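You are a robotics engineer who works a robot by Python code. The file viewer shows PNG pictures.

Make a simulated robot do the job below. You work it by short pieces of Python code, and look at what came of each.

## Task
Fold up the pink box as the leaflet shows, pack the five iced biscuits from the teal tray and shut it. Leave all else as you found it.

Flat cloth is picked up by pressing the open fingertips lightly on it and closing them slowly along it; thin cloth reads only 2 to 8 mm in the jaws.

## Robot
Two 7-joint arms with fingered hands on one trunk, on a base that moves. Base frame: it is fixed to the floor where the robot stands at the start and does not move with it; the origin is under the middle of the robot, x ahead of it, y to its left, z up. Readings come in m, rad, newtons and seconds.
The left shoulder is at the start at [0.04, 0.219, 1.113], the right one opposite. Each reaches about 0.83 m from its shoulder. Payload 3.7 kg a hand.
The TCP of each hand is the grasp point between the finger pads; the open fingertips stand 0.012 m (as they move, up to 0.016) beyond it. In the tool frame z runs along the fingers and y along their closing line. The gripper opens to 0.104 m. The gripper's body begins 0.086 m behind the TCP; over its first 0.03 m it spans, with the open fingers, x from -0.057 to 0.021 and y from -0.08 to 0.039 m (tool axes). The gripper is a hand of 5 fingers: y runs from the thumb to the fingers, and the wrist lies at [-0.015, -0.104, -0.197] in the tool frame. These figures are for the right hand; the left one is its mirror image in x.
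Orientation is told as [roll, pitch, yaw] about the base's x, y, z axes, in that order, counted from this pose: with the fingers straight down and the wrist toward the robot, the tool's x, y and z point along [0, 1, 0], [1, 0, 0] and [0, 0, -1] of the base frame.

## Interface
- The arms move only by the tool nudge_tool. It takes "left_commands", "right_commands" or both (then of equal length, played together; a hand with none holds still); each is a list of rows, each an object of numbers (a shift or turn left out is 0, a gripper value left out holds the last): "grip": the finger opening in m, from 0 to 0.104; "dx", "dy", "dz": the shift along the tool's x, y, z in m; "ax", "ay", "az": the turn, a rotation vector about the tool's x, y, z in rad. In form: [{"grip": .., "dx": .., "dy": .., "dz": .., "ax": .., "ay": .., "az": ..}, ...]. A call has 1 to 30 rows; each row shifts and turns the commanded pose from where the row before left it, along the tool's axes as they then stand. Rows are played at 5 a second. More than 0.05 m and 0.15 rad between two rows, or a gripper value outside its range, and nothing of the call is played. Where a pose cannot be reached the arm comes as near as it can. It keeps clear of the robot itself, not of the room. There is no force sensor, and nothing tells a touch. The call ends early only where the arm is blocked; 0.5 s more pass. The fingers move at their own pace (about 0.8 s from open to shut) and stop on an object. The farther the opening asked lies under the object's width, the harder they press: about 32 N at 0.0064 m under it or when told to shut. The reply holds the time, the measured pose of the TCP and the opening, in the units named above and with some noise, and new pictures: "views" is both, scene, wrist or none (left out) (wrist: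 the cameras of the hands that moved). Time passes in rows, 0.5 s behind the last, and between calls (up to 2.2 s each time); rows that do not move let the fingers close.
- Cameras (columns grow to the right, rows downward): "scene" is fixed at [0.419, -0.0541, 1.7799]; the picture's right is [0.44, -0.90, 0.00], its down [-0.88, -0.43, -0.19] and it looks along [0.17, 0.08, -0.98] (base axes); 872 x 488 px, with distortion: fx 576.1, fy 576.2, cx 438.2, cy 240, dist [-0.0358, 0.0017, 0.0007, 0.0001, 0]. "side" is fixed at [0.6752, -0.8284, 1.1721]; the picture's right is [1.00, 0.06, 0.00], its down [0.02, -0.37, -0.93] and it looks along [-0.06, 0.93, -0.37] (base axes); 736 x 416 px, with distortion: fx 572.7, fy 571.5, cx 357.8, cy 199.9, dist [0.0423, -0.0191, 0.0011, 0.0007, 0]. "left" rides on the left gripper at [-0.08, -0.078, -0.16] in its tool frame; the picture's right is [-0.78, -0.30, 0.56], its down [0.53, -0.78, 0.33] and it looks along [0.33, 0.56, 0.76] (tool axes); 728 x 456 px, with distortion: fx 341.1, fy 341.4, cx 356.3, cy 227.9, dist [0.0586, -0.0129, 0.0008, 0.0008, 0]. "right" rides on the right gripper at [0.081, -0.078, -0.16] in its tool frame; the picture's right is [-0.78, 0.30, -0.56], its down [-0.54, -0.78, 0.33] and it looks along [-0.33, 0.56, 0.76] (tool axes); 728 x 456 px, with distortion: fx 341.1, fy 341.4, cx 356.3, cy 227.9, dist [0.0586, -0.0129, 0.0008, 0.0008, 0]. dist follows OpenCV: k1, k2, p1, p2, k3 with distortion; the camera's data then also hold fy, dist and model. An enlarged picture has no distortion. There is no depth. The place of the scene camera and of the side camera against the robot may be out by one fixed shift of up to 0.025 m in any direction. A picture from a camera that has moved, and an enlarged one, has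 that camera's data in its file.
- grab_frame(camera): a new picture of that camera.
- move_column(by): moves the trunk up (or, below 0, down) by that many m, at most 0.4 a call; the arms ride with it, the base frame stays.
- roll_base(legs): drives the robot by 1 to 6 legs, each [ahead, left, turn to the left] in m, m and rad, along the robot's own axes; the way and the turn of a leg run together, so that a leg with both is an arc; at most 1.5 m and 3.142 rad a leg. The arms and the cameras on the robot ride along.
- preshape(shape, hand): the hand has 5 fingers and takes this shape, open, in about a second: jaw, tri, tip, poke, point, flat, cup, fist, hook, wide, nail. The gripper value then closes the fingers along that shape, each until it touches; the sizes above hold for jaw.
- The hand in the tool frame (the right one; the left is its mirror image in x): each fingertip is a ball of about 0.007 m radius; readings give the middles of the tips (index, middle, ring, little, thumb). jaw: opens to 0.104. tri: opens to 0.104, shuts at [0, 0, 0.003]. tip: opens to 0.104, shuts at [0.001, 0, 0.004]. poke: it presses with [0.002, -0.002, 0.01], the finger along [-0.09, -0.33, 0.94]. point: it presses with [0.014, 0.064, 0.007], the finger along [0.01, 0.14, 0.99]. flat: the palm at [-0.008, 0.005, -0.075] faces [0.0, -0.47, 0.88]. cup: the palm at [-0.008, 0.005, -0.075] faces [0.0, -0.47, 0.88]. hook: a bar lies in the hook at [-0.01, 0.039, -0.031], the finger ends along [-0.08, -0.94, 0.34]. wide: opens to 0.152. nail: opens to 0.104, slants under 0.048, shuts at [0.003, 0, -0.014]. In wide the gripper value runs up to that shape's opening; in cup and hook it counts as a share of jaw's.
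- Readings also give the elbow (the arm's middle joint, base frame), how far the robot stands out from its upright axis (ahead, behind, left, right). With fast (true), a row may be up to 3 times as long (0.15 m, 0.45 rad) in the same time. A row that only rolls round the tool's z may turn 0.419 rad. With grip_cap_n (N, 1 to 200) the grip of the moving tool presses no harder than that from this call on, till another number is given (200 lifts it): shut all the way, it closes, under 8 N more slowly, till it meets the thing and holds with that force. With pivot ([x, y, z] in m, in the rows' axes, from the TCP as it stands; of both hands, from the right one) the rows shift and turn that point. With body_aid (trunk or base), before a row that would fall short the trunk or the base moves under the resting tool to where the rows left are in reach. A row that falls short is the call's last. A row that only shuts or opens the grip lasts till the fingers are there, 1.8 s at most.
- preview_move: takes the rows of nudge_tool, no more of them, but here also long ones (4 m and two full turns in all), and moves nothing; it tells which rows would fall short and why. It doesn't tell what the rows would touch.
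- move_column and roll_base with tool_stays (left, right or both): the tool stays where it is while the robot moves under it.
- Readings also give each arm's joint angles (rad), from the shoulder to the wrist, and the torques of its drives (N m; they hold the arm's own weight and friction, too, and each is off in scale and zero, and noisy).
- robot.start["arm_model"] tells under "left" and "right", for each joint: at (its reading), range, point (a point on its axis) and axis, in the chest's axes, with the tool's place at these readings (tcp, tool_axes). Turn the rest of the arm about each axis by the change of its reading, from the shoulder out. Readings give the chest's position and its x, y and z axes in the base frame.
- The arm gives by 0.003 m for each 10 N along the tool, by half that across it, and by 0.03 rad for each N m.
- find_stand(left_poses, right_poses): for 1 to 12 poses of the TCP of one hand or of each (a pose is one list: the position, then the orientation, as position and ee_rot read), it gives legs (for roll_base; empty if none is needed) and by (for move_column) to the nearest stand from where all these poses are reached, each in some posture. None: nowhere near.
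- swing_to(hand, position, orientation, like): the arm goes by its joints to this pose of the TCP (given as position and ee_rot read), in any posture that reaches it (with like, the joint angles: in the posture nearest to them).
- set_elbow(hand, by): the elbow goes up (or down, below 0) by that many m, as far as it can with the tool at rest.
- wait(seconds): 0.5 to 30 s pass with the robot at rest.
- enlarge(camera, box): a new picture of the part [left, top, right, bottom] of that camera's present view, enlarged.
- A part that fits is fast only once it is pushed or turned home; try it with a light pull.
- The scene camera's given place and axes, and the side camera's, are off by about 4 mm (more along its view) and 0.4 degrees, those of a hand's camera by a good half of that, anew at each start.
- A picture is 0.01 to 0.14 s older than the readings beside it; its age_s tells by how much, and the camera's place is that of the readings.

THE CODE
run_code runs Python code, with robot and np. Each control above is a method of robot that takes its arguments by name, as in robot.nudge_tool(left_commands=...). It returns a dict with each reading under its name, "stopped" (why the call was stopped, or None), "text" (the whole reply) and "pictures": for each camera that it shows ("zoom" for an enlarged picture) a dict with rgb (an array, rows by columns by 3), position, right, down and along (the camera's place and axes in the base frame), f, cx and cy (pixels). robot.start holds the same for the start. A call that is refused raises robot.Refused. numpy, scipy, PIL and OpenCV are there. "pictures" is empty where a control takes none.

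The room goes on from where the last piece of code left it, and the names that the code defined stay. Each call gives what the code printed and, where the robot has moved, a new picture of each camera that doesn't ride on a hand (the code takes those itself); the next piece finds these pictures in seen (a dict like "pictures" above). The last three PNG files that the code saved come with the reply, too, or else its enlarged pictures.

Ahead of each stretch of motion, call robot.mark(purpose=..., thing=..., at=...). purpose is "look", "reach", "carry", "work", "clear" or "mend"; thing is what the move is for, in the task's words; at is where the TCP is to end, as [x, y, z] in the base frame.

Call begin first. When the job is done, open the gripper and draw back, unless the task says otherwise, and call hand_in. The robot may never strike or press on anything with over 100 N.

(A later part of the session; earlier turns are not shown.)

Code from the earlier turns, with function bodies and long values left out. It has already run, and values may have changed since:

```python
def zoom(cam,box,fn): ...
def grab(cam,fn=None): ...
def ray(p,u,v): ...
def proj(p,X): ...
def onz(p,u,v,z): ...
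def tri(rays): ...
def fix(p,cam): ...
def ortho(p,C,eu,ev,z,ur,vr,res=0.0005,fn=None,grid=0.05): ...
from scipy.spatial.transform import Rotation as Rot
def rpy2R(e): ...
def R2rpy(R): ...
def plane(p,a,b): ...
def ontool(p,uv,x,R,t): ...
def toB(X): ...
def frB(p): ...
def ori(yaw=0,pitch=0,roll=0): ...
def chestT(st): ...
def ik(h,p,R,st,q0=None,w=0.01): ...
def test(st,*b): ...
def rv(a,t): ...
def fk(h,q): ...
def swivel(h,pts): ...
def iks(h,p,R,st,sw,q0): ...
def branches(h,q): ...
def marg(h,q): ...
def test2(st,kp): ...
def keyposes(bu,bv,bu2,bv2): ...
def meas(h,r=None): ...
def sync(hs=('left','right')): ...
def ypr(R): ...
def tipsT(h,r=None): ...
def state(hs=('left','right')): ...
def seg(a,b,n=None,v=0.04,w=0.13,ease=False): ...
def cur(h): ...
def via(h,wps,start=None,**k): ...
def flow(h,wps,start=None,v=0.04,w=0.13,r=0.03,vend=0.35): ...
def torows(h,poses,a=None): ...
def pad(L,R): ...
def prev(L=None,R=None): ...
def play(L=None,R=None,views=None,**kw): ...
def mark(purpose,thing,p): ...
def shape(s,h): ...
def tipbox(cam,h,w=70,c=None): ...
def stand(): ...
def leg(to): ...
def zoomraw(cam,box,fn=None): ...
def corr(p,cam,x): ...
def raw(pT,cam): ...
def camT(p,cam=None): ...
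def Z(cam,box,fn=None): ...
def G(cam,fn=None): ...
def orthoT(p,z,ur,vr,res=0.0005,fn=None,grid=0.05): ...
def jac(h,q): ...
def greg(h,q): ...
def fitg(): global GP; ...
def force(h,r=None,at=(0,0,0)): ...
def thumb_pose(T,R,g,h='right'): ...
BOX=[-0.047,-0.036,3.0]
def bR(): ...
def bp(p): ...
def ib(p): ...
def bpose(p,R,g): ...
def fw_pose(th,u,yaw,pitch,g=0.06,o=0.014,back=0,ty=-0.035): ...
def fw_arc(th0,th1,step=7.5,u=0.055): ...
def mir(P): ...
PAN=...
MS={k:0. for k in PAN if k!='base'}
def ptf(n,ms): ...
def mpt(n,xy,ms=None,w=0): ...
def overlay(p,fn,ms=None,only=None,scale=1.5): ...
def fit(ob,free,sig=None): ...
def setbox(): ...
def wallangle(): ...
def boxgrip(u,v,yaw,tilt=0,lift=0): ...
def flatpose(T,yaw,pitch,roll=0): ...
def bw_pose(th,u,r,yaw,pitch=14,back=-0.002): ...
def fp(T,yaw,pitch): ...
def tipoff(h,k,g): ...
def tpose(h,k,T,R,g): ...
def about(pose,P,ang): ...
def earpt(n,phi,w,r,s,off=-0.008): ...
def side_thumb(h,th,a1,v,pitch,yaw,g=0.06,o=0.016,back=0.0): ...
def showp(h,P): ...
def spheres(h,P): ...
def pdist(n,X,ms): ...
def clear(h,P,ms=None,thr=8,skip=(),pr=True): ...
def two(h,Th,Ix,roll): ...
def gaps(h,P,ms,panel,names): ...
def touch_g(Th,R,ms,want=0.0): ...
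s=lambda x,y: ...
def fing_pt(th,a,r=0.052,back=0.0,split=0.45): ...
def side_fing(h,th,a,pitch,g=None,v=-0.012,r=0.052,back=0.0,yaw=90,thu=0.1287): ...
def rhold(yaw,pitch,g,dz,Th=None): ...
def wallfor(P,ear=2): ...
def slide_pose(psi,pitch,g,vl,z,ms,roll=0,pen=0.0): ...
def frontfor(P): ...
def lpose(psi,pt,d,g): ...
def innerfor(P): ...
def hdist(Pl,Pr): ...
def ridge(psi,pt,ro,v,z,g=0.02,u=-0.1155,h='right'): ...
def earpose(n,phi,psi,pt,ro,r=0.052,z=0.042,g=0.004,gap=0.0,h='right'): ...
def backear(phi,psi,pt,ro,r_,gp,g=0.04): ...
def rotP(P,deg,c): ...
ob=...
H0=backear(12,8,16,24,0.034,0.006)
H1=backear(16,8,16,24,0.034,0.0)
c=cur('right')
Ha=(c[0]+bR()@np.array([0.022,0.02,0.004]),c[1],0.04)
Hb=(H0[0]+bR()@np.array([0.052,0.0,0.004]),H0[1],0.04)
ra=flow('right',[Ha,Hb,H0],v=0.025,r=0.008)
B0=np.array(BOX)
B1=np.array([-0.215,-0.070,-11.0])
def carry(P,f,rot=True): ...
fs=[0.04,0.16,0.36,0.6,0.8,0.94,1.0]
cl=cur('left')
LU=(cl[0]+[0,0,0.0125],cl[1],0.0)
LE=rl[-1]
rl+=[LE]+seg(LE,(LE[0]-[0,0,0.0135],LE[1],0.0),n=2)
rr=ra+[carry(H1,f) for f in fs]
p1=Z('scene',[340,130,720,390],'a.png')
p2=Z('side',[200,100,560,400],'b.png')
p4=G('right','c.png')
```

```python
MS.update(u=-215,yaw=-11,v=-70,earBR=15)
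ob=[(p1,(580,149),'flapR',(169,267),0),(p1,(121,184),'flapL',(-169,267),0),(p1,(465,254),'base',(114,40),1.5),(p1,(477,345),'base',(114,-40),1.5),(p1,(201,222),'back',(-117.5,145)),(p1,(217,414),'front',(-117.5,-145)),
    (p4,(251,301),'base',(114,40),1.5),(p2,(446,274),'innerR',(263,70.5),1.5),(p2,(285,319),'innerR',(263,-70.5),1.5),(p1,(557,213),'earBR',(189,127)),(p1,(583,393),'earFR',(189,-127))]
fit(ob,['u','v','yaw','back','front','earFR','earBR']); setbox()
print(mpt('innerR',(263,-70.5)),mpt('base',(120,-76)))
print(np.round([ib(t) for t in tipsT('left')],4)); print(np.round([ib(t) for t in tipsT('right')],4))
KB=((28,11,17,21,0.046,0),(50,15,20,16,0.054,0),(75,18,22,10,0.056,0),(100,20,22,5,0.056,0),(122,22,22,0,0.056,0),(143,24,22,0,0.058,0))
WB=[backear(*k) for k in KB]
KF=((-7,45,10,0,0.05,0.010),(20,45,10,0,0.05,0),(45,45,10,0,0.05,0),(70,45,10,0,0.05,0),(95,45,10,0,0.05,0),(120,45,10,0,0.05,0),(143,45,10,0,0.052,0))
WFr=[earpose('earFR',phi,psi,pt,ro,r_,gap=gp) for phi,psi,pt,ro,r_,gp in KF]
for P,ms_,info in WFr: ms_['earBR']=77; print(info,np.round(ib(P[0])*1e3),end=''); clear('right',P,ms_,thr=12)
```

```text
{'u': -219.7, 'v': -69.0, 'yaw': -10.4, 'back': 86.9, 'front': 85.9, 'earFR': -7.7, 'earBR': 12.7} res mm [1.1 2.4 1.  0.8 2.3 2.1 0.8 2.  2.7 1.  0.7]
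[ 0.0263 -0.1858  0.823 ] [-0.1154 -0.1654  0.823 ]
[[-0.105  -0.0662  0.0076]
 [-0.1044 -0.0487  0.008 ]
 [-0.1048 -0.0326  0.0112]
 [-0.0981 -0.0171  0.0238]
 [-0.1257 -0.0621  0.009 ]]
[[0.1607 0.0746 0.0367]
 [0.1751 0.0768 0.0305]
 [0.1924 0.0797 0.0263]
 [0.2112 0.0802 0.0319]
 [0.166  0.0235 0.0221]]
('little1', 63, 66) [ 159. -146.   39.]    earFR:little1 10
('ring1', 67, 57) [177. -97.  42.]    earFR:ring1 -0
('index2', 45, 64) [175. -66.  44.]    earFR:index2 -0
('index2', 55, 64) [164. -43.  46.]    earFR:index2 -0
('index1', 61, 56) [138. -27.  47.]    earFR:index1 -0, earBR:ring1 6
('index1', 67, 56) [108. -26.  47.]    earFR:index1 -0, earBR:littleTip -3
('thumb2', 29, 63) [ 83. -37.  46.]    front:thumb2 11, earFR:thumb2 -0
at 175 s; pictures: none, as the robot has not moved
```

```python
KF=((-7,45,10,0,0.05,0.010),(20,45,10,0,0.046,0),(45,40,10,0,0.046,0),(70,32,10,0,0.046,0),(95,25,10,0,0.046,0),(120,22,10,0,0.048,0),(143,22,6,0,0.054,0))
WFr=[earpose('earFR',phi,psi,pt,ro,r_,gap=gp) for phi,psi,pt,ro,r_,gp in KF]
for P,ms_,info in WFr: ms_['earBR']=77; print(info,np.round(ib(P[0])*1e3),end=''); clear('right',P,ms_,thr=12)
ra=flow('right',WB,v=0.02,r=0.008)
T1=bpose([0.135,-0.012,0.06],ori(28,18,0),0.03); T2=bpose([0.160,-0.06,0.098],ori(36,12,0),0.015); T3=bpose([0.162,-0.148,0.088],ori(45,10,0),0.004)
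rb=flow('right',[T1,T2,T3,WFr[0][0]],start=ra[-1],v=0.035,r=0.012)
ms=dict(MS); ms['earBR']=77
for P in rb: print(np.round(ib(P[0])*1e3),end=''); clear('right',P,ms,thr=12)
cl=cur('left'); rl=[(cl[0]-[0,0,0.005],cl[1],0.0)]
mark('work','pink box: right back ear in',WB[-1][0])
r=play(L=rl,R=ra); print(force('right'),force('left'))
pa=Z('scene',[340,130,720,390],'a.png')
mark('reach','pink box: right front ear',WFr[0][0][0])
r=play(R=rb); state(); print(force('right'),force('left'))
p1=Z('scene',[340,130,720,390],'b.png')
```

```text
('little1', 63, 66) [ 159. -146.   39.]    earFR:little1 10
('ring1', 63, 57) [173. -99.  42.]    earFR:ring1 -0
('index2', 43, 63) [173. -69.  44.]    earFR:index2 -0
('index2', 56, 63) [161. -46.  46.]    earFR:index2 -0
('index1', 62, 55) [134. -31.  47.]    earFR:index1 -0, earBR:middle1 12
('thumb2', 25, 63) [105. -31.  47.]    front:thumb2 11, earFR:thumb2 -0, earBR:ring1 9
('thumb2', 35, 65) [ 87. -29.  47.]    earFR:thumb2 -0, earBR:littleTip 9
[110.   3.  46.]    earBR:ring1 -6
[134. -13.  60.]    earBR:middleTip -2
[147. -36.  79.]    
[159. -61.  96.]    
[161. -93.  94.]    
[ 161. -125.   91.]    
[ 161. -148.   75.]    
[ 160. -147.   53.]    
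[ 159. -146.   39.]    earFR:little1 9
[ 0.3 -0.1 -1.1] [-0.1 -3.5 26.3]
t 179.5 stopped None base [-0.2505 -0.5479] hd -15.6 chest z 1.2119
left p [-0.341  -0.1082  0.8335] ypr [-102.4   -1.5    0.1] dev mm [ 5.6 -2.8 13. ] deg 0.57 grip 0.0101 jaw
   q [1.408, 1.012, -1.955, 1.758, 2.005, -0.681, -1.121] tq [4.26, 1.79, -2.06, -0.83, -1.58, -0.06, -0.39] elb [-0.6546 -0.2061  1.1772]
   tips [[-6.6, 8.1, 2.6], [10.8, 9.0, 2.5], [27.5, 9.4, -0.5], [43.2, 15.1, -13.3], [-1.9, -12.1, 3.0]]
right p [-0.09   -0.2412  0.8575] ypr [34.5 10.1 -0.1] dev mm [-0.3  0.6 -2.6] deg 0.19 grip 0.0034 jaw
   q [0.089, 0.651, -0.611, 2.297, 0.588, -1.079, 0.03] tq [6.42, 2.61, 3.04, 5.64, -0.1, 0.76, 0.08] elb [ 0.1545 -0.5804  0.9561]
   tips [[6.1, 9.1, 4.1], [-11.1, 8.4, 3.9], [-27.4, 10.2, -0.1], [-42.4, 11.6, -11.7], [0.1, -10.4, 3.3]]
[-0.1  0.2 -0.2] [-0.3 -2.6 25.3]
at 180 s; pictures: scene, side, a.png, b.png
```

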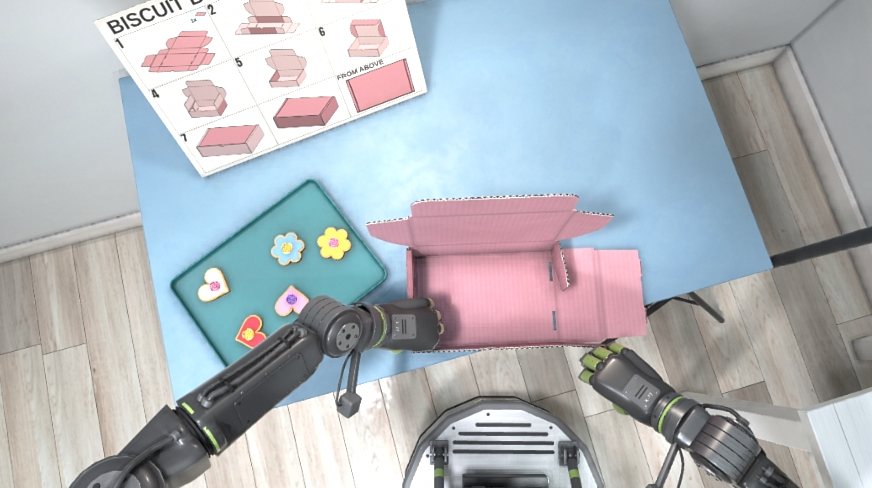

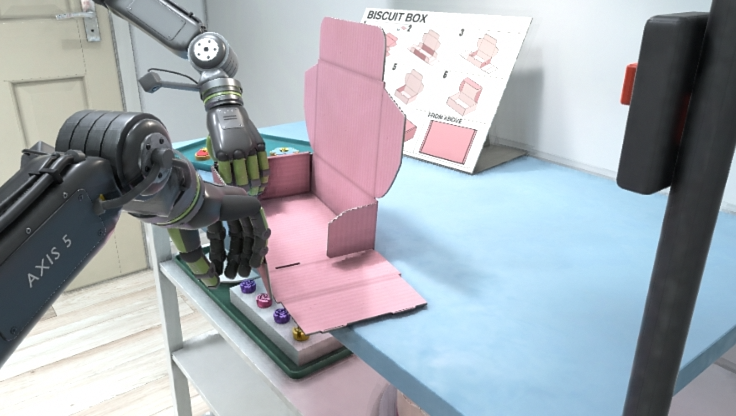

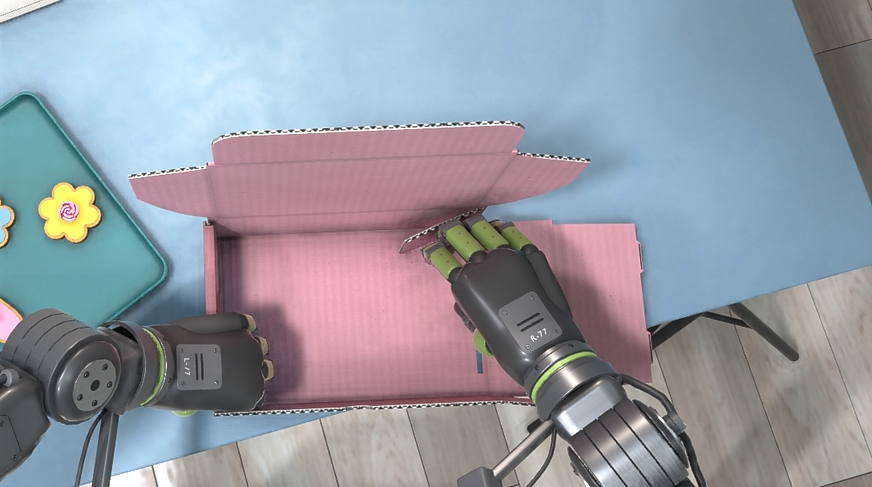

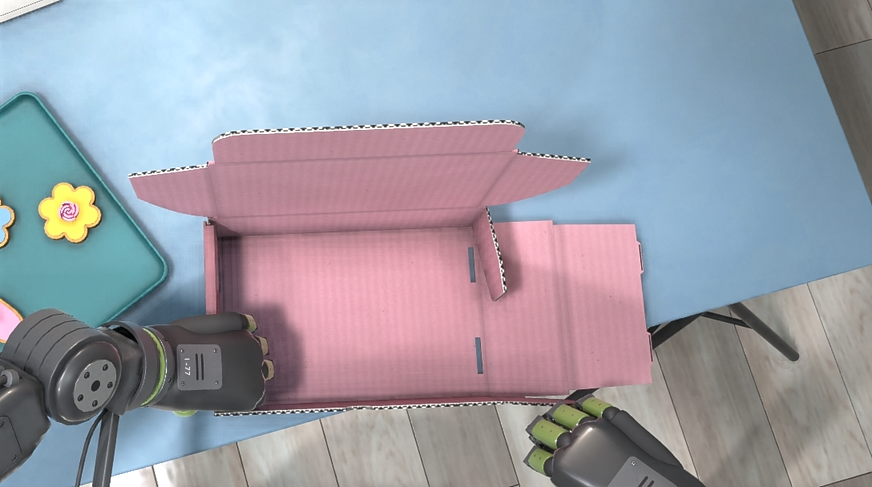

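```python
MS.update(earBR=78)
ob=[(p1,(590,160),'flapR',(169,267),0),(p1,(129,177),'flapL',(-169,267),0),(p1,(472,264),'base',(114,40),1.5),(p1,(479,355),'base',(114,-40),1.5),(p1,(208,222),'back',(-117.5,145)),(p1,(216,414),'front',(-117.5,-145)),
    (p1,(635,225),'innerR',(263,70.5),1.5),(p1,(651,383),'innerR',(263,-70.5),1.5),(p1,(506,293),'earBR',(189,127)),(p1,(494,299),'earBR',(189,83))]
fit(ob,['u','v','yaw','back','front','earBR']); setbox()
WFr=[earpose('earFR',phi,psi,pt,ro,r_,gap=gp) for phi,psi,pt,ro,r_,gp in KF]
ra=flow('right',[w[0] for w in WFr[1:]],v=0.02,r=0.008); print(len(ra))
S0=side_thumb('right',0,0,-0.058,35,80,back=0.004); Sp=(S0[0]+bR()@np.array([0.016,0,0]),S0[1],S0[2])
T1=bpose([0.130,-0.030,0.056],ori(28,10,0),0.004); T2=bpose([0.20,-0.05,0.072],ori(55,22,0),0.03); T3=(Sp[0]+[0,0,0.04]+bR()@np.array([0.004,0,0]),Sp[1],0.06)
rb=flow('right',[T1,T2,T3,Sp],start=ra[-1],v=0.035,r=0.012)
ms=dict(MS); ms['earFR']=78
for P in rb: print(np.round(ib(P[0])*1e3),end=''); clear('right',P,ms,thr=12,skip=())
showp('right',Sp); print('wrist T',Sp[0]+Sp[1]@np.array([-0.015,-0.104,-0.197]),'thumb T',Sp[0]+Sp[1]@tipoff('right','thumb',0.06))
prev(R=ra+rb)
```

```text
{'u': -217.2, 'v': -74.5, 'yaw': -12.6, 'back': 86.0, 'front': 86.2, 'earBR': 80.2} res mm [1.4 2.2 1.  0.4 3.2 1.  1.  0.8 0.5 2.3]
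10
[107. -30.  51.]    earFR:ringTip -4, earBR:ring1 7
[135. -32.  57.]    earFR:indexTip -5
[152. -36.  61.]    earFR:index1 0
[168. -41.  65.]    
[185. -46.  68.]    
[200. -50.  71.]    
[213. -51.  65.]    
[225. -52.  58.]    
[237. -52.  52.]    
[248. -53.  41.]    innerR:thumb1 11, table:thumb1 9
[247. -53.  19.]    innerR:thumb1 4, table:thumb1 -13
[246. -53.   5.]    table:thumb1 -27
tcp [246. -53.   5.] thumb [274. -58. -19.] index [212. -53.  23.] little [227.  -7.  38.] wrist [443. -73. 107.]
wrist T [ 0.1994 -0.2424  0.928 ] thumb T [ 0.0374 -0.1911  0.8025]
every row is in reach
right fingertips at the last pose, as now bent (base frame): [[0.576, -0.318, 0.826], [0.593, -0.313, 0.826], [0.609, -0.309, 0.83], [0.624, -0.309, 0.841], [0.587, -0.331, 0.816]]
at 180 s; pictures: scene, side
```

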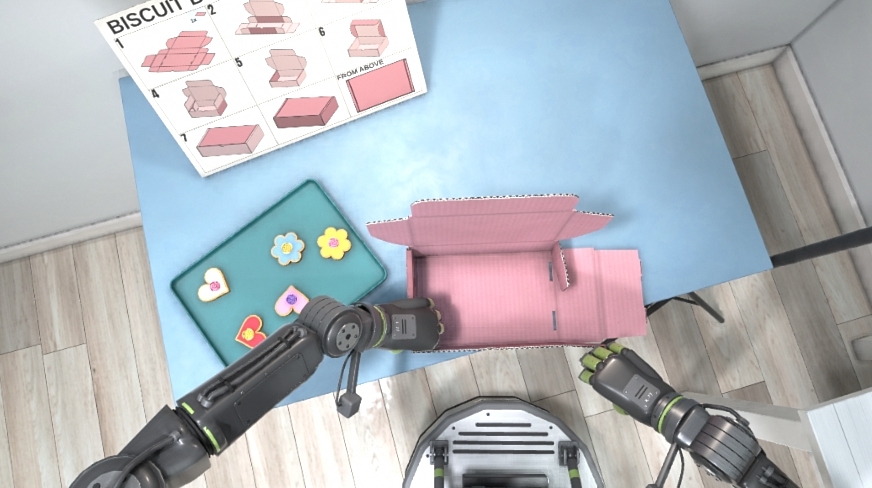

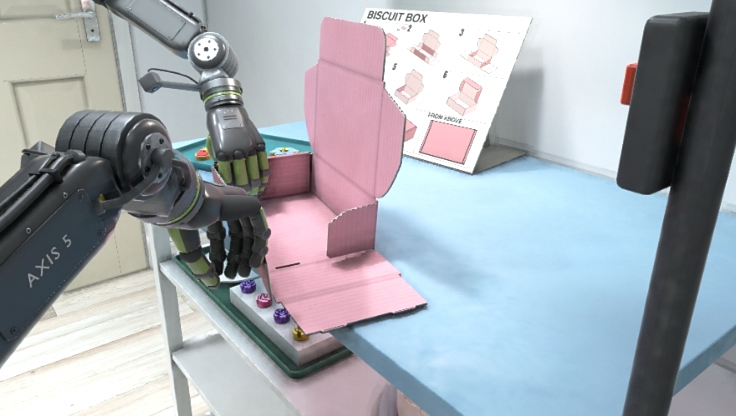

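```python
Sp=(S0[0]+bR()@np.array([0.020,0,0]),S0[1],S0[2]); T3=(Sp[0]+[0,0,0.04]+bR()@np.array([0.004,0,0]),Sp[1],0.06)
rb=flow('right',[T1,T2,T3,Sp],start=ra[-1],v=0.035,r=0.012)
mark('work','pink box: right front ear in',ra[-1][0])
r=play(R=ra); print(force('right'),force('left'))
pa=Z('scene',[340,130,720,390],'a.png')
mark('reach','pink box: right side wall',Sp[0])
r=play(R=rb); state(); print(force('right'),force('left'))
p1=Z('scene',[340,130,720,390],'b.png'); p4=G('right','c.png')
```

```text
[19.5 -1.6 -0.2] [-11.7  -0.8  27.9]
t 185.8 stopped None base [-0.2505 -0.5479] hd -15.6 chest z 1.2117
left p [-0.3436 -0.1057  0.8332] ypr [-102.3   -1.9    0.2] dev mm [ 3.  -0.2 12.7] deg 0.38 grip 0.0097 jaw
   q [1.412, 1.014, -1.958, 1.758, 1.997, -0.682, -1.117] tq [4.48, -0.82, -0.67, 0.8, -0.68, 0.49, -0.27] elb [-0.6537 -0.2059  1.1737]
   tips [[-6.3, 5.0, 1.7], [10.7, 7.5, 2.0], [27.5, 9.4, -0.5], [43.2, 15.1, -13.3], [-3.6, -15.7, 3.0]]
right p [ 0.0141 -0.1811  0.8238] ypr [67.4 35.   0. ] dev mm [-0.5 -0.3 -2.5] deg 0.02 grip 0.0585 jaw
   q [0.316, 0.696, -0.49, 1.396, 2.049, -1.175, -1.593] tq [9.35, 6.02, 4.8, 4.46, 1.11, -0.11, -0.03] elb [ 0.1845 -0.5319  0.9801]
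   tips [[6.2, 37.2, 4.1], [-10.8, 37.3, 5.0], [-27.1, 37.0, 0.0], [-41.8, 38.2, -12.0], [-0.1, -37.4, 3.4]]
[-0.  -0.  -0.1] [-6.1 -1.  24.1]
at 186 s; pictures: scene, side, a.png, b.png, c.png
```

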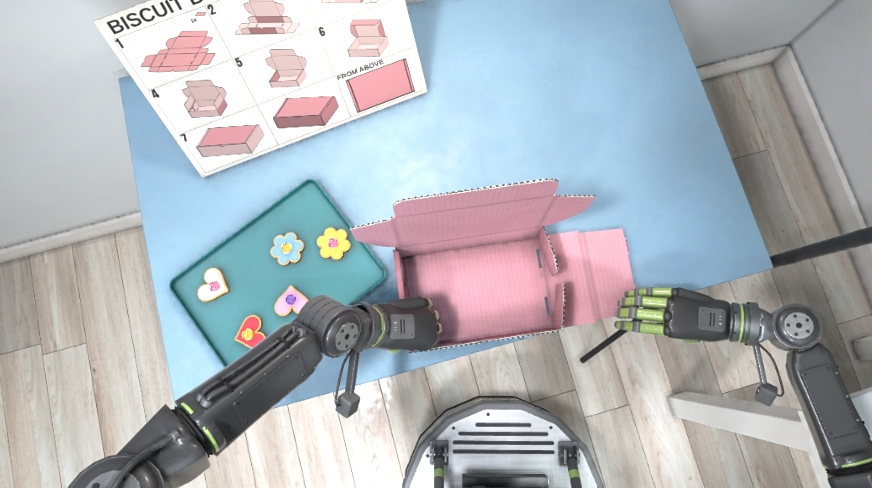

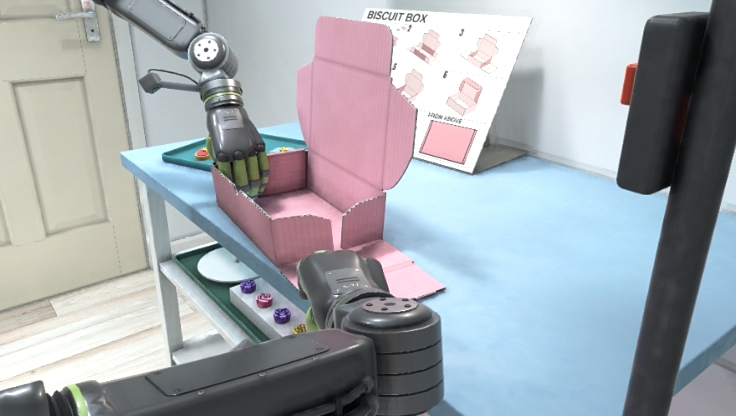

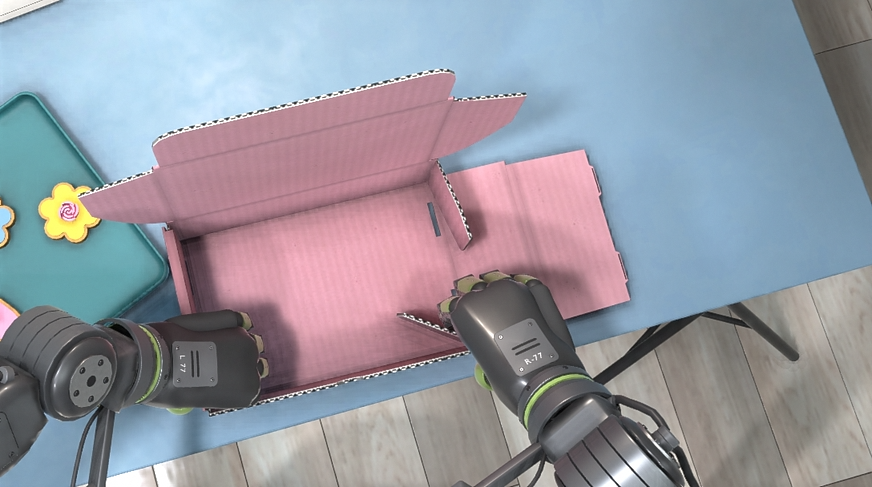

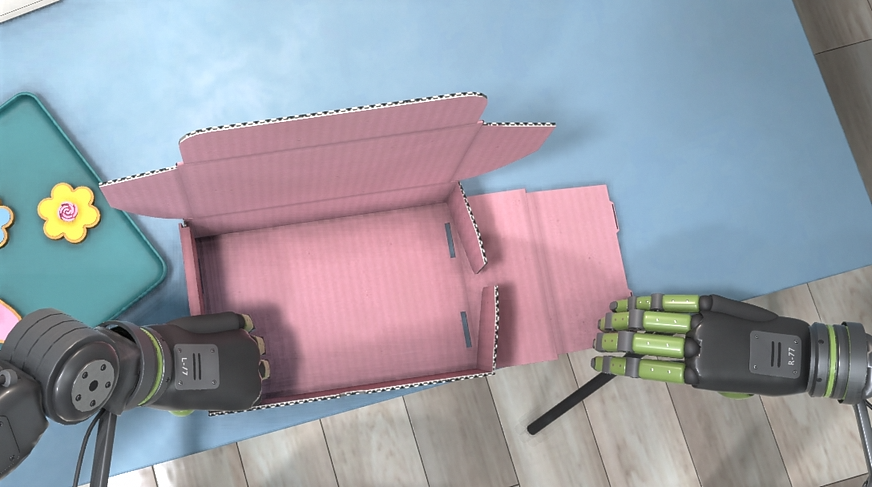

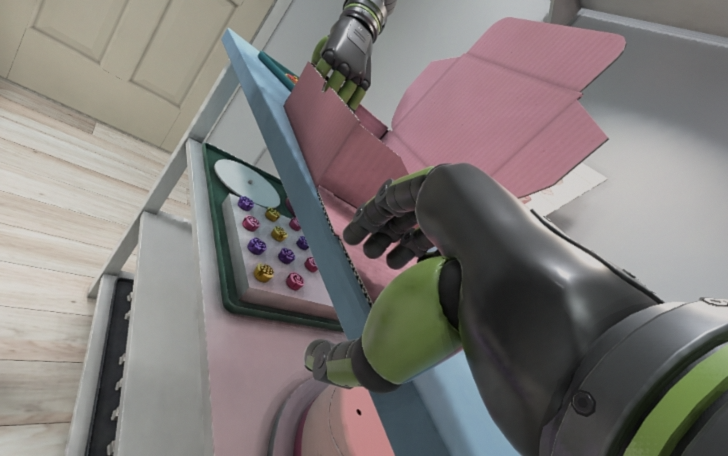

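```python
MS.update(earFR=72,yaw=-7)
ob=[(p1,(555,125),'flapR',(169,267),0),(p1,(100,186),'flapL',(-169,267),0),(p1,(450,240),'base',(114,40),1.5),(p1,(466,329),'base',(114,-40),1.5),(p1,(184,223),'back',(-117.5,145)),(p1,(212,414),'front',(-117.5,-145)),
    (p1,(606,185),'innerR',(263,70.5),1.5),(p1,(486,264),'earBR',(189,127)),(p1,(475,272),'earBR',(189,83)),(p1,(496,286),'earFR',(189,-127)),(p1,(483,288),'earFR',(189,-83)),(p1,(493,374),'front',(117.5,-145))]
fit(ob,['u','v','yaw','back','front','earBR','earFR']); setbox()
print(mpt('innerR',(263,-70.5)),mpt('base',(120,-76)),mpt('base',(-120,76)))
print(np.round([ib(t) for t in tipsT('left')],4), ypr(bR().T@meas('left')[1])); print(np.round([ib(t) for t in tipsT('right')],4))
for n in ('earFR','earBR'): print(n,ib(mpt(n,(185,79*(1 if n=='earBR' else -1)),w=-1.5)))
pt=Z('scene',[150,160,430,400],'a.png'); pq=Z('side',[300,180,420,270],'b.png')
```

```text
{'u': -227.6, 'v': -60.0, 'yaw': -7.0, 'back': 86.2, 'front': 85.1, 'earBR': 80.1, 'earFR': 76.6} res mm [1.6 2.1 0.6 0.1 3.  2.5 0.4 0.3 2.3 0.7 0.9 1.7]
[ 0.0249 -0.1619  0.823 ] [-0.1177 -0.15    0.823 ] [-0.3375  0.03    0.823 ]
[[-0.1053 -0.0662  0.0098]
 [-0.1012 -0.0495  0.0095]
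 [-0.0977 -0.033   0.012 ]
 [-0.0901 -0.018   0.0247]
 [-0.1257 -0.0616  0.0092]] [-95.4  -1.9   0.2]
[[ 0.2213 -0.0881  0.0203]
 [ 0.2253 -0.0715  0.0196]
 [ 0.2327 -0.0567  0.0235]
 [ 0.2424 -0.0441  0.034 ]
 [ 0.2822 -0.0986 -0.0219]]
earFR [ 0.1342 -0.0107  0.0101]
earBR [0.1302 0.0096 0.0089]
at 186 s; pictures: a.png, b.png
```

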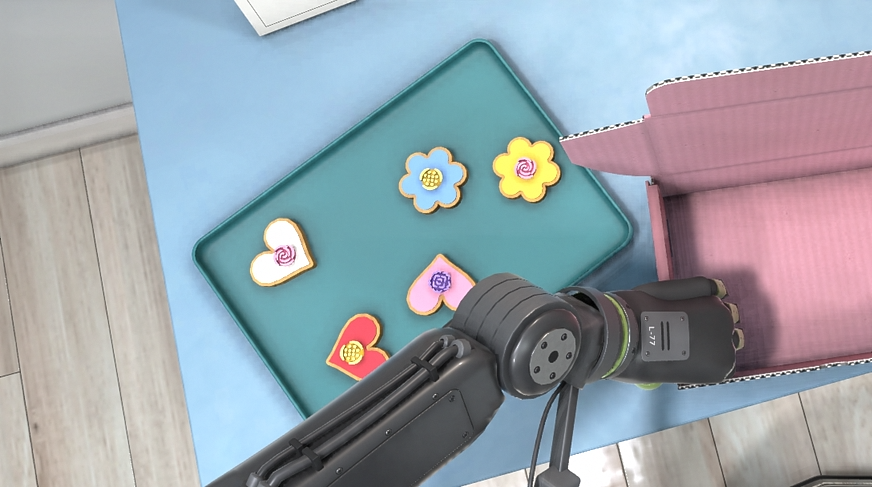

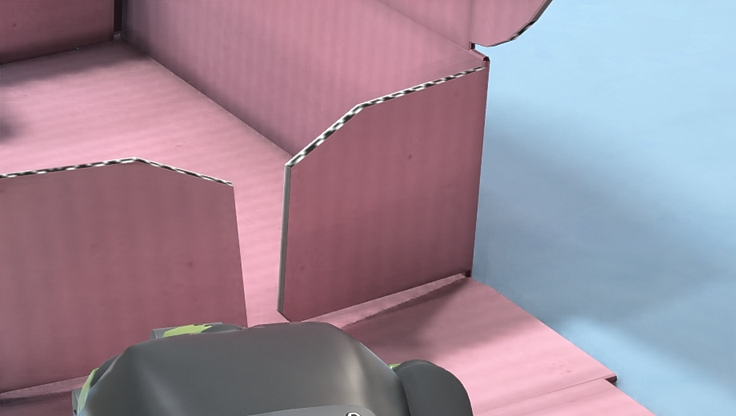

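```python
cl=cur('left'); LU=(cl[0]+[0,0,0.0145],cl[1],0.0); piv=bp([-0.1155,-0.064,0])
rl=seg(cl,LU,n=2)
for f in (0.1,0.35,0.65,0.9,1.0):
    P=rotP(LU,-9*f,piv); rl.append((P[0]+np.array([0.0,-0.008,0])*f,P[1],0.0))
LE=rl[-1]; rl+=seg(LE,(LE[0]-[0,0,0.012],LE[1],0.0),n=2)
mark('mend','pink box: turn it so the right panel overhangs the edge',LE[0])
r=play(L=rl,grip_cap_n=20); state(); print(force('right'),force('left'))
p1=Z('scene',[340,130,720,390],'b.png'); p4=G('right','c.png')
```

```text
t 188.0 stopped None base [-0.2506 -0.548 ] hd -15.6 chest z 1.2119
left p [-0.3426 -0.1162  0.833 ] ypr [-111.4   -1.5   -0.2] dev mm [ 3.4 -2.2 10. ] deg 0.54 grip 0.0059 jaw
   q [1.403, 0.986, -1.941, 1.731, 2.058, -0.778, -1.279] tq [5.22, -0.4, -0.26, -0.06, -1.16, 0.71, -0.35] elb [-0.6461 -0.2043  1.1745]
   tips [[-6.1, 6.8, 3.2], [10.7, 5.9, 1.8], [26.8, 4.8, -0.7], [43.2, 15.1, -13.3], [-2.8, -12.8, 3.7]]
right p [ 0.0143 -0.1813  0.8236] ypr [67.4 35.   0. ] dev mm [-0.3 -0.5 -2.7] deg 0.02 grip 0.0585 jaw
   q [0.316, 0.695, -0.49, 1.395, 2.049, -1.175, -1.595] tq [10.27, 5.22, 4.47, 4.76, 1.0, -0.04, 0.06] elb [ 0.1845 -0.5319  0.9801]
   tips [[6.2, 37.2, 4.1], [-10.8, 37.3, 5.0], [-27.1, 37.0, 0.0], [-41.8, 38.2, -12.0], [-0.1, -37.4, 3.4]]
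[ 1.1 -0.5  0.5] [-4.3 -2.1 23.8]
at 188 s; pictures: scene, side, b.png, c.png
```

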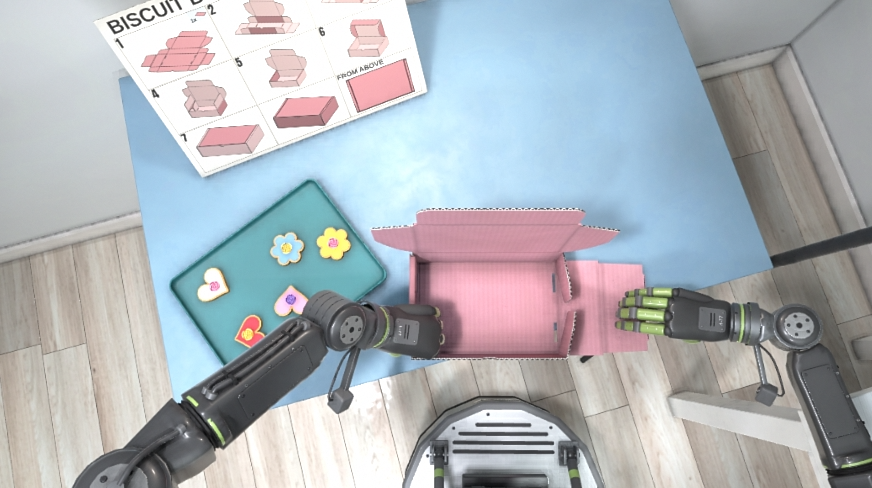

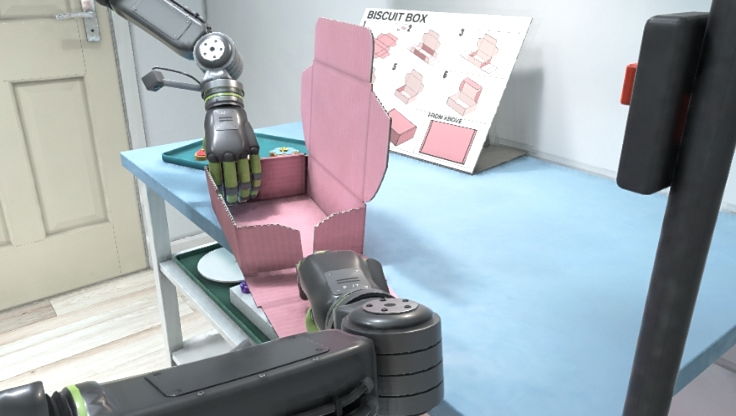

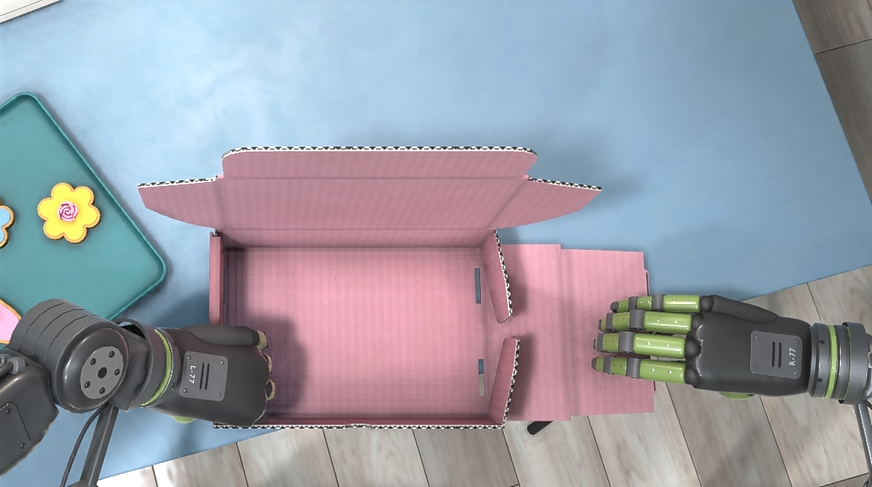

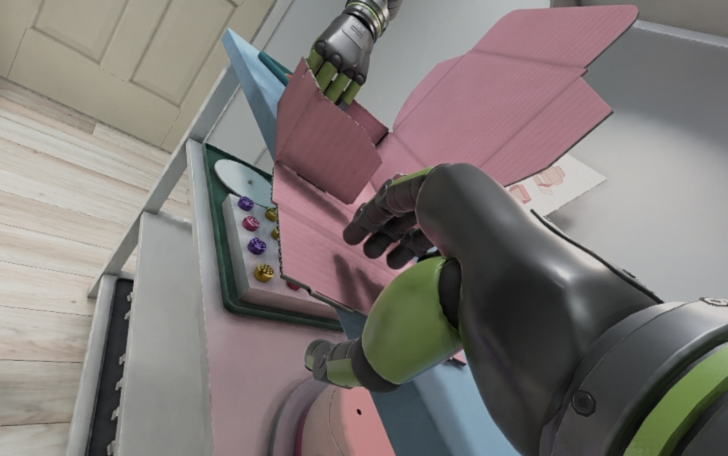

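```python
MS.update(u=-215,v=-85,yaw=-15.5)
ob=[(p1,(601,188),'flapR',(169,267),0),(p1,(138,186),'flapL',(-169,267),0),(p1,(478,286),'base',(114,40),1.5),(p1,(481,377),'base',(114,-40),1.5),(p1,(215,232),'back',(-117.5,145)),(p1,(214,426),'front',(-117.5,-145)),
    (p1,(643,252),'innerR',(263,70.5),1.5),(p1,(653,412),'innerR',(263,-70.5),1.5),(p1,(502,427),'front',(117.5,-145)),(p4,(281,276),'innerR',(263,-70.5),0)]
fit(ob,['u','v','yaw','back','front']); setbox()
print(np.round([ib(t) for t in tipsT('right')],4),ypr(bR().T@meas('right')[1]))
W=[side_thumb('right',th,0,-0.042,35-7*th/90,83) for th in (0,10,20,30,40,50,60,70,80,90)]+[side_thumb('right',90,a1,-0.042,28,83) for a1 in (15,30,45,60,72)]
for P in W[::3]: showp('right',P); print('   wristT',P[0]+P[1]@np.array([-0.015,-0.104,-0.197]),hdist(cur('left'),P))
rr=flow('right',W,v=0.022,r=0.008); print(len(rr)); prev(R=rr)
```

```text
{'u': -218.8, 'v': -88.8, 'yaw': -15.2, 'back': 85.9, 'front': 85.6} res mm [0.9 2.  0.7 0.4 3.  0.9 0.8 0.9 1.6 1.4]
[[ 0.2158 -0.0301  0.0201]
 [ 0.2174 -0.0131  0.0194]
 [ 0.2226  0.0026  0.0233]
 [ 0.2304  0.0164  0.0338]
 [ 0.2776 -0.0318 -0.0221]] [82.6 35.   0. ]
tcp [227. -38.   8.] thumb [255. -42. -16.] index [193. -40.  26.] little [206.   7.  41.] wrist [425. -48. 110.]
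   wristT [ 0.1791 -0.2464  0.9312] (258, 'ring2', 'indexTip')
tcp [208. -38.  78.] thumb [238. -42.  55.] index [174. -40.  95.] little [186.   7. 110.] wrist [402. -47. 188.]
   wristT [ 0.1571 -0.2397  1.0093] (239, 'palm', 'indexTip')
tcp [161. -38. 128.] thumb [191. -42. 107.] index [126. -40. 144.] little [138.   7. 159.] wrist [351. -46. 246.]
   wristT [ 0.1073 -0.2255  1.0674] (200, 'palm', 'indexTip')
tcp [ 98. -38. 149.] thumb [129. -42. 128.] index [ 62. -40. 163.] little [ 73.   8. 178.] wrist [282. -46. 274.]
   wristT [ 0.0419 -0.207   1.0953] (148, 'palm', 'indexTip')
tcp [ 54. -38. 138.] thumb [ 85. -42. 118.] index [ 19. -40. 152.] little [ 30.   8. 167.] wrist [239. -46. 263.]
   wristT [-0.0003 -0.1956  1.0847] (105, 'palm', 'indexTip')
16
every row is in reach
right fingertips at the last pose, as now bent (base frame): [[0.468, -0.111, 0.951], [0.484, -0.106, 0.951], [0.501, -0.102, 0.954], [0.515, -0.101, 0.966], [0.495, -0.172, 0.916]]
at 188 s; pictures: scene, side
```

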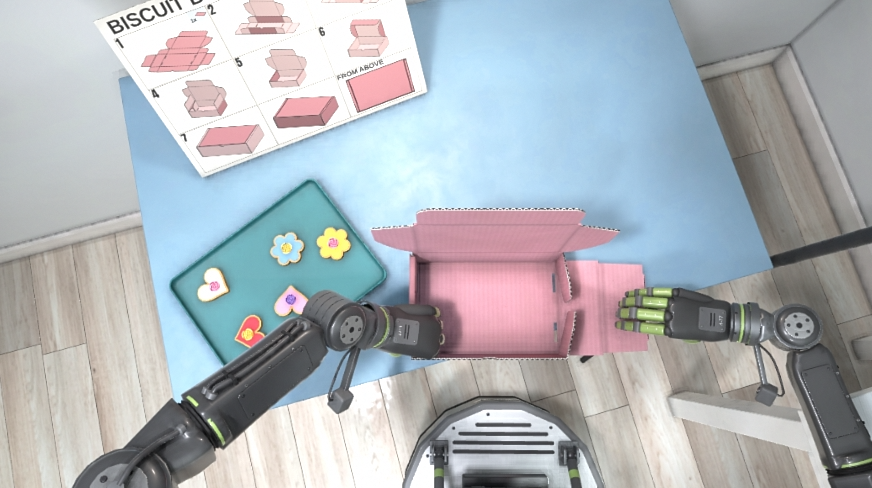

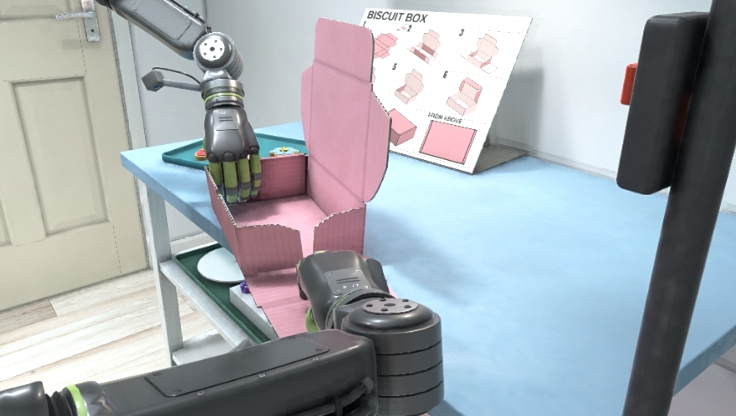

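```python
W45=side_thumb('right',45,0,-0.042,31.5,83)
rr=flow('right',W[:5]+[W45],v=0.019,r=0.007); print(len(rr))
mark('work','pink box: right side wall up',W[9][0])
r=play(R=rr); state(); print(force('right'),force('left'))
p1=Z('scene',[340,130,720,390],'a.png'); p3=G('left','b.png'); p4=G('right','c.png')
```

```text
9
t 190.2 stopped None base [-0.2505 -0.5479] hd -15.6 chest z 1.2118
left p [-0.3424 -0.1161  0.8331] ypr [-111.5   -1.7   -0.3] dev mm [ 3.6 -2.1 10.1] deg 0.46 grip 0.0056 jaw
   q [1.403, 0.986, -1.941, 1.731, 2.059, -0.78, -1.281] tq [4.76, 0.21, -0.08, 0.1, -1.07, 0.95, -0.4] elb [-0.6457 -0.2016  1.1747]
   tips [[-6.8, 6.5, 2.0], [10.7, 5.9, 1.8], [26.8, 4.8, -0.7], [43.2, 15.1, -13.3], [-2.6, -13.6, 2.9]]
right p [-0.0483 -0.1759  0.9272] ypr [67.8 31.6 -0.1] dev mm [ 0.8 -1.2 -1.3] deg 0.12 grip 0.0612 jaw
   q [0.442, 0.777, -0.578, 1.796, 1.894, -1.016, -1.117] tq [10.68, 2.92, 4.87, 5.44, 1.23, 0.63, 0.13] elb [ 0.2086 -0.5151  1.0078]
   tips [[6.2, 37.2, 4.1], [-10.8, 37.3, 5.0], [-27.1, 37.0, 0.0], [-41.8, 38.2, -12.0], [0.0, -39.5, 2.8]]
[ 4.2 -1.1 -0.3] [-5.4 -2.5 24.3]
at 190 s; pictures: scene, side, a.png, b.png, c.png
```

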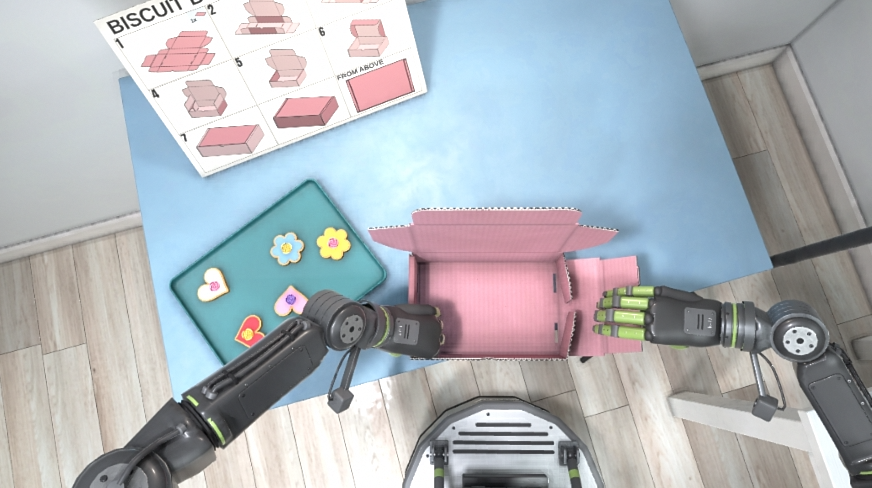

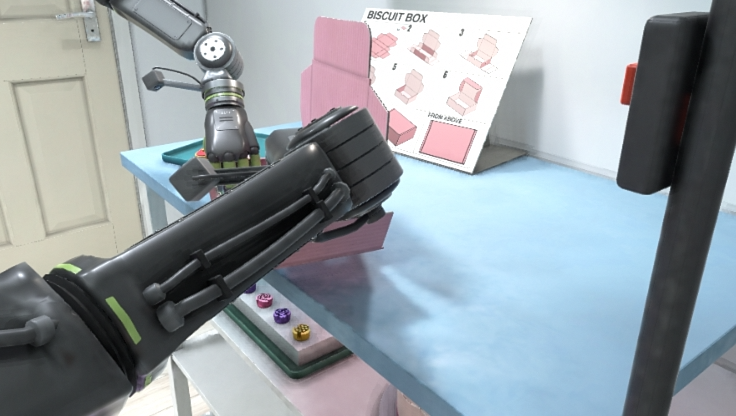

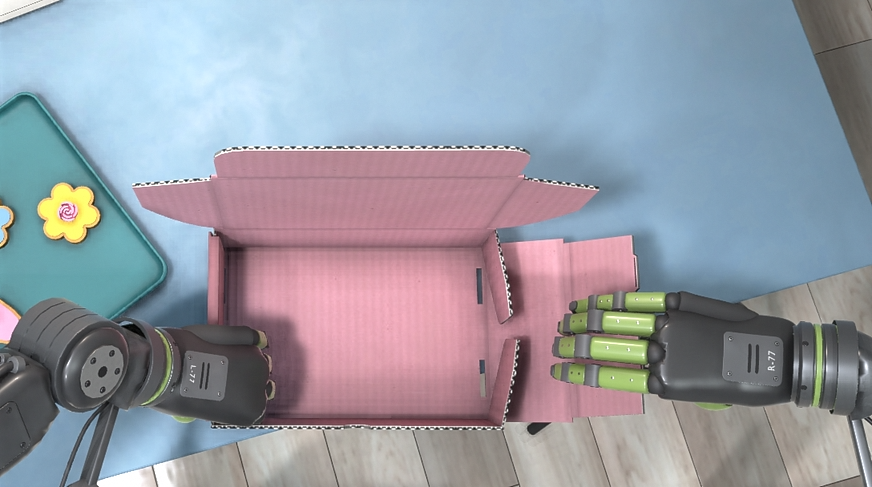

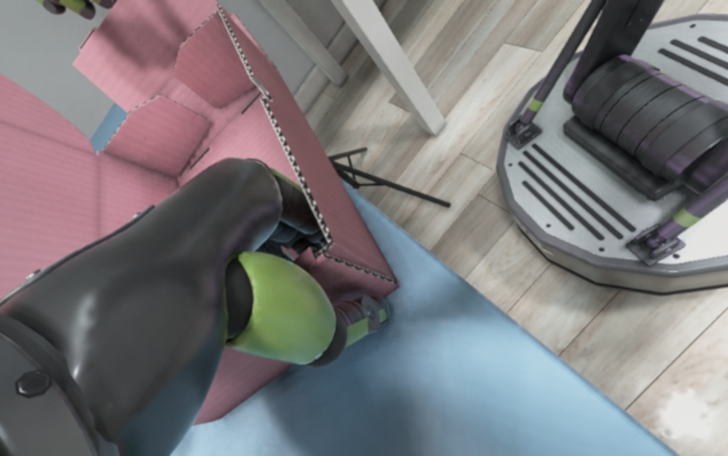

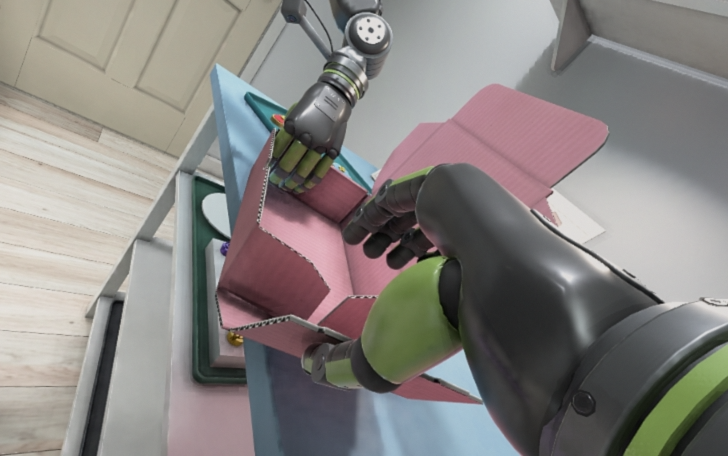

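```python
print(state())
print(force('right'),force('left'))
pS=Z('scene',[340,130,720,390],'/tmp/a.png')
pD=Z('side',[200,100,560,400],'/tmp/b.png')
pR=G('right','/tmp/c.png')
print(MS)
```

```text
t 190.2 stopped None base [-0.2505 -0.5479] hd -15.6 chest z 1.2118
left p [-0.3424 -0.1161  0.8331] ypr [-111.5   -1.7   -0.3] dev mm [ 3.6 -2.1 10.1] deg 0.46 grip 0.0056 jaw
   q [1.403, 0.986, -1.941, 1.731, 2.059, -0.78, -1.281] tq [4.76, 0.21, -0.08, 0.1, -1.07, 0.95, -0.4] elb [-0.6457 -0.2016  1.1747]
   tips [[-6.8, 6.5, 2.0], [10.7, 5.9, 1.8], [26.8, 4.8, -0.7], [43.2, 15.1, -13.3], [-2.6, -13.6, 2.9]]
right p [-0.0483 -0.1759  0.9272] ypr [67.8 31.6 -0.1] dev mm [ 0.8 -1.2 -1.3] deg 0.12 grip 0.0612 jaw
   q [0.442, 0.777, -0.578, 1.796, 1.894, -1.016, -1.117] tq [10.68, 2.92, 4.87, 5.44, 1.23, 0.63, 0.13] elb [ 0.2086 -0.5151  1.0078]
   tips [[6.2, 37.2, 4.1], [-10.8, 37.3, 5.0], [-27.1, 37.0, 0.0], [-41.8, 38.2, -12.0], [0.0, -39.5, 2.8]]
None
[ 4.2 -1.1 -0.3] [-5.4 -2.5 24.3]
{'front': 85.5992293560662, 'back': 85.92094102578277, 'lid': 0, 'tuck': 0.0, 'earFR': 76.59600451670079, 'earBR': 80.1128755005835, 'flapR': -0.968456987323006, 'sideR': 0, 'spineR': 0.0, 'innerR': 0.0, 'earFL': 90, 'earBL': 90, 'flapL': 0, 'sideL': 90.3236773176833, 'spineL': 90, 'innerL': 90, 'u': -218.75283653428716, 'v': -88.83668221269953, 'z': 0, 'yaw': -15.19522621076426, 'rx': 0, 'ry': 0}
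at 190 s; pictures: a.png, b.png, c.png
```

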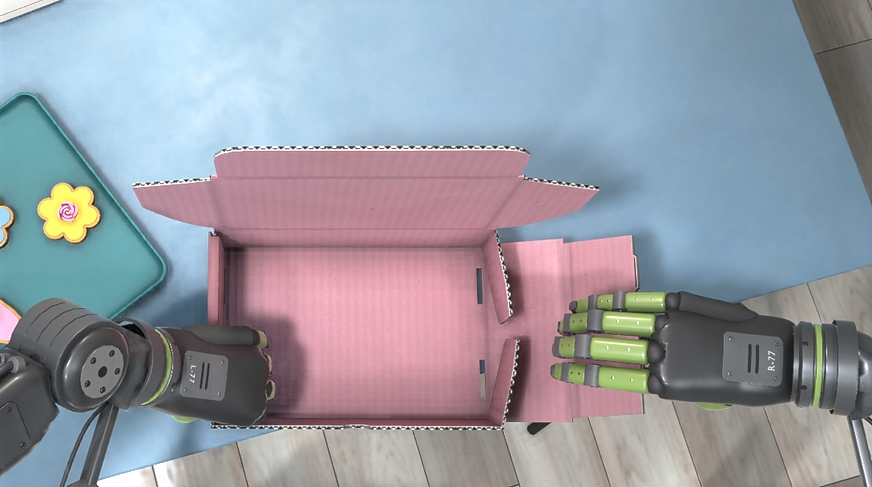

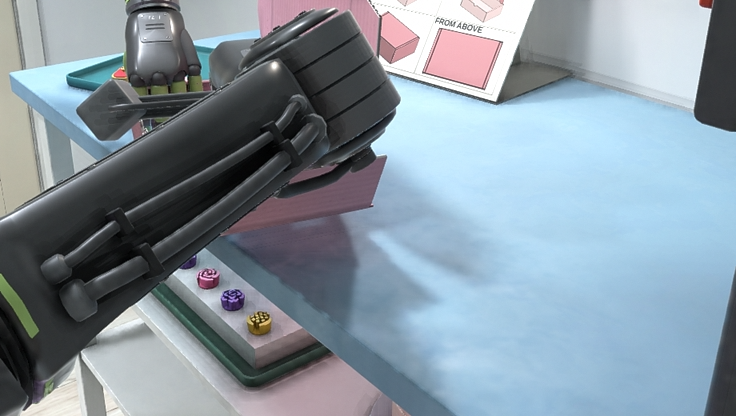

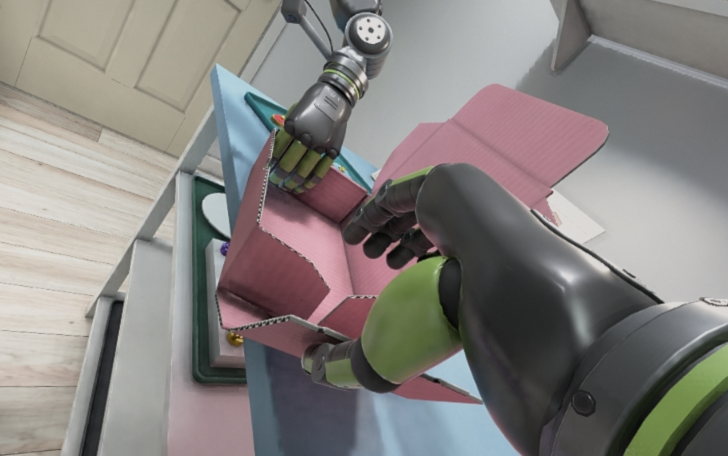

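```python
print({k:(v[0],v[1],v[2]) for k,v in PAN.items()})
print({k:v[3] for k,v in PAN.items() if k.endswith('R')})
pS2=Z('scene',[530,220,650,370],'/tmp/a.png')
pR2=Z('right',[190,190,500,420],'/tmp/b.png')
ms=dict(MS); ms.update(sideR=30,spineR=10,innerR=10)
overlay(pS,'/tmp/c.png',ms)
```

```text
{'base': (None, None, None), 'front': ('base', (0, -76), (-1, 0)), 'back': ('base', (0, 76), (1, 0)), 'lid': ('back', (0, 145), (1, 0)), 'tuck': ('lid', (0, 294), (1, 0)), 'earFR': ('front', (117, 0), (0, -1)), 'earBR': ('back', (117, 0), (0, -1)), 'flapR': ('lid', (109, 0), (0, -1)), 'sideR': ('base', (120, 0), (0, -1)), 'spineR': ('sideR', (189, 0), (0, -1)), 'innerR': ('spineR', (195.5, 0), (0, -1)), 'earFL': ('front', (-117, 0), (0, 1)), 'earBL': ('back', (-117, 0), (0, 1)), 'flapL': ('lid', (-109, 0), (0, 1)), 'sideL': ('base', (-120, 0), (0, 1)), 'spineL': ('sideL', (-189, 0), (0, 1)), 'innerL': ('spineL', (-195.5, 0), (0, 1))}
{'earFR': [(117, -79), (185, -79), (189, -83), (189, -127), (165, -139.5), (117, -143)], 'earBR': [(117, 79), (185, 79), (189, 83), (189, 127), (165, 139.5), (117, 143)], 'flapR': [(109, 147), (120, 150), (131, 156), (143, 167), (156, 186), (169, 211), (169, 267), (109, 287)], 'sideR': [(120, -78), (189, -78), (189, 78), (120, 78)], 'spineR': [(189, -73.5), (195.5, -73.5), (195.5, 73.5), (189, 73.5)], 'innerR': [(195.5, -73.5), (263, -70.5), (263, -55), (266, -53), (266, -27), (263, -25), (263, 25), (266, 27), (266, 53), (263, 55), (263, 70.5), (195.5, 73.5)]}
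at 190 s; pictures: a.png, b.png, c.png
```

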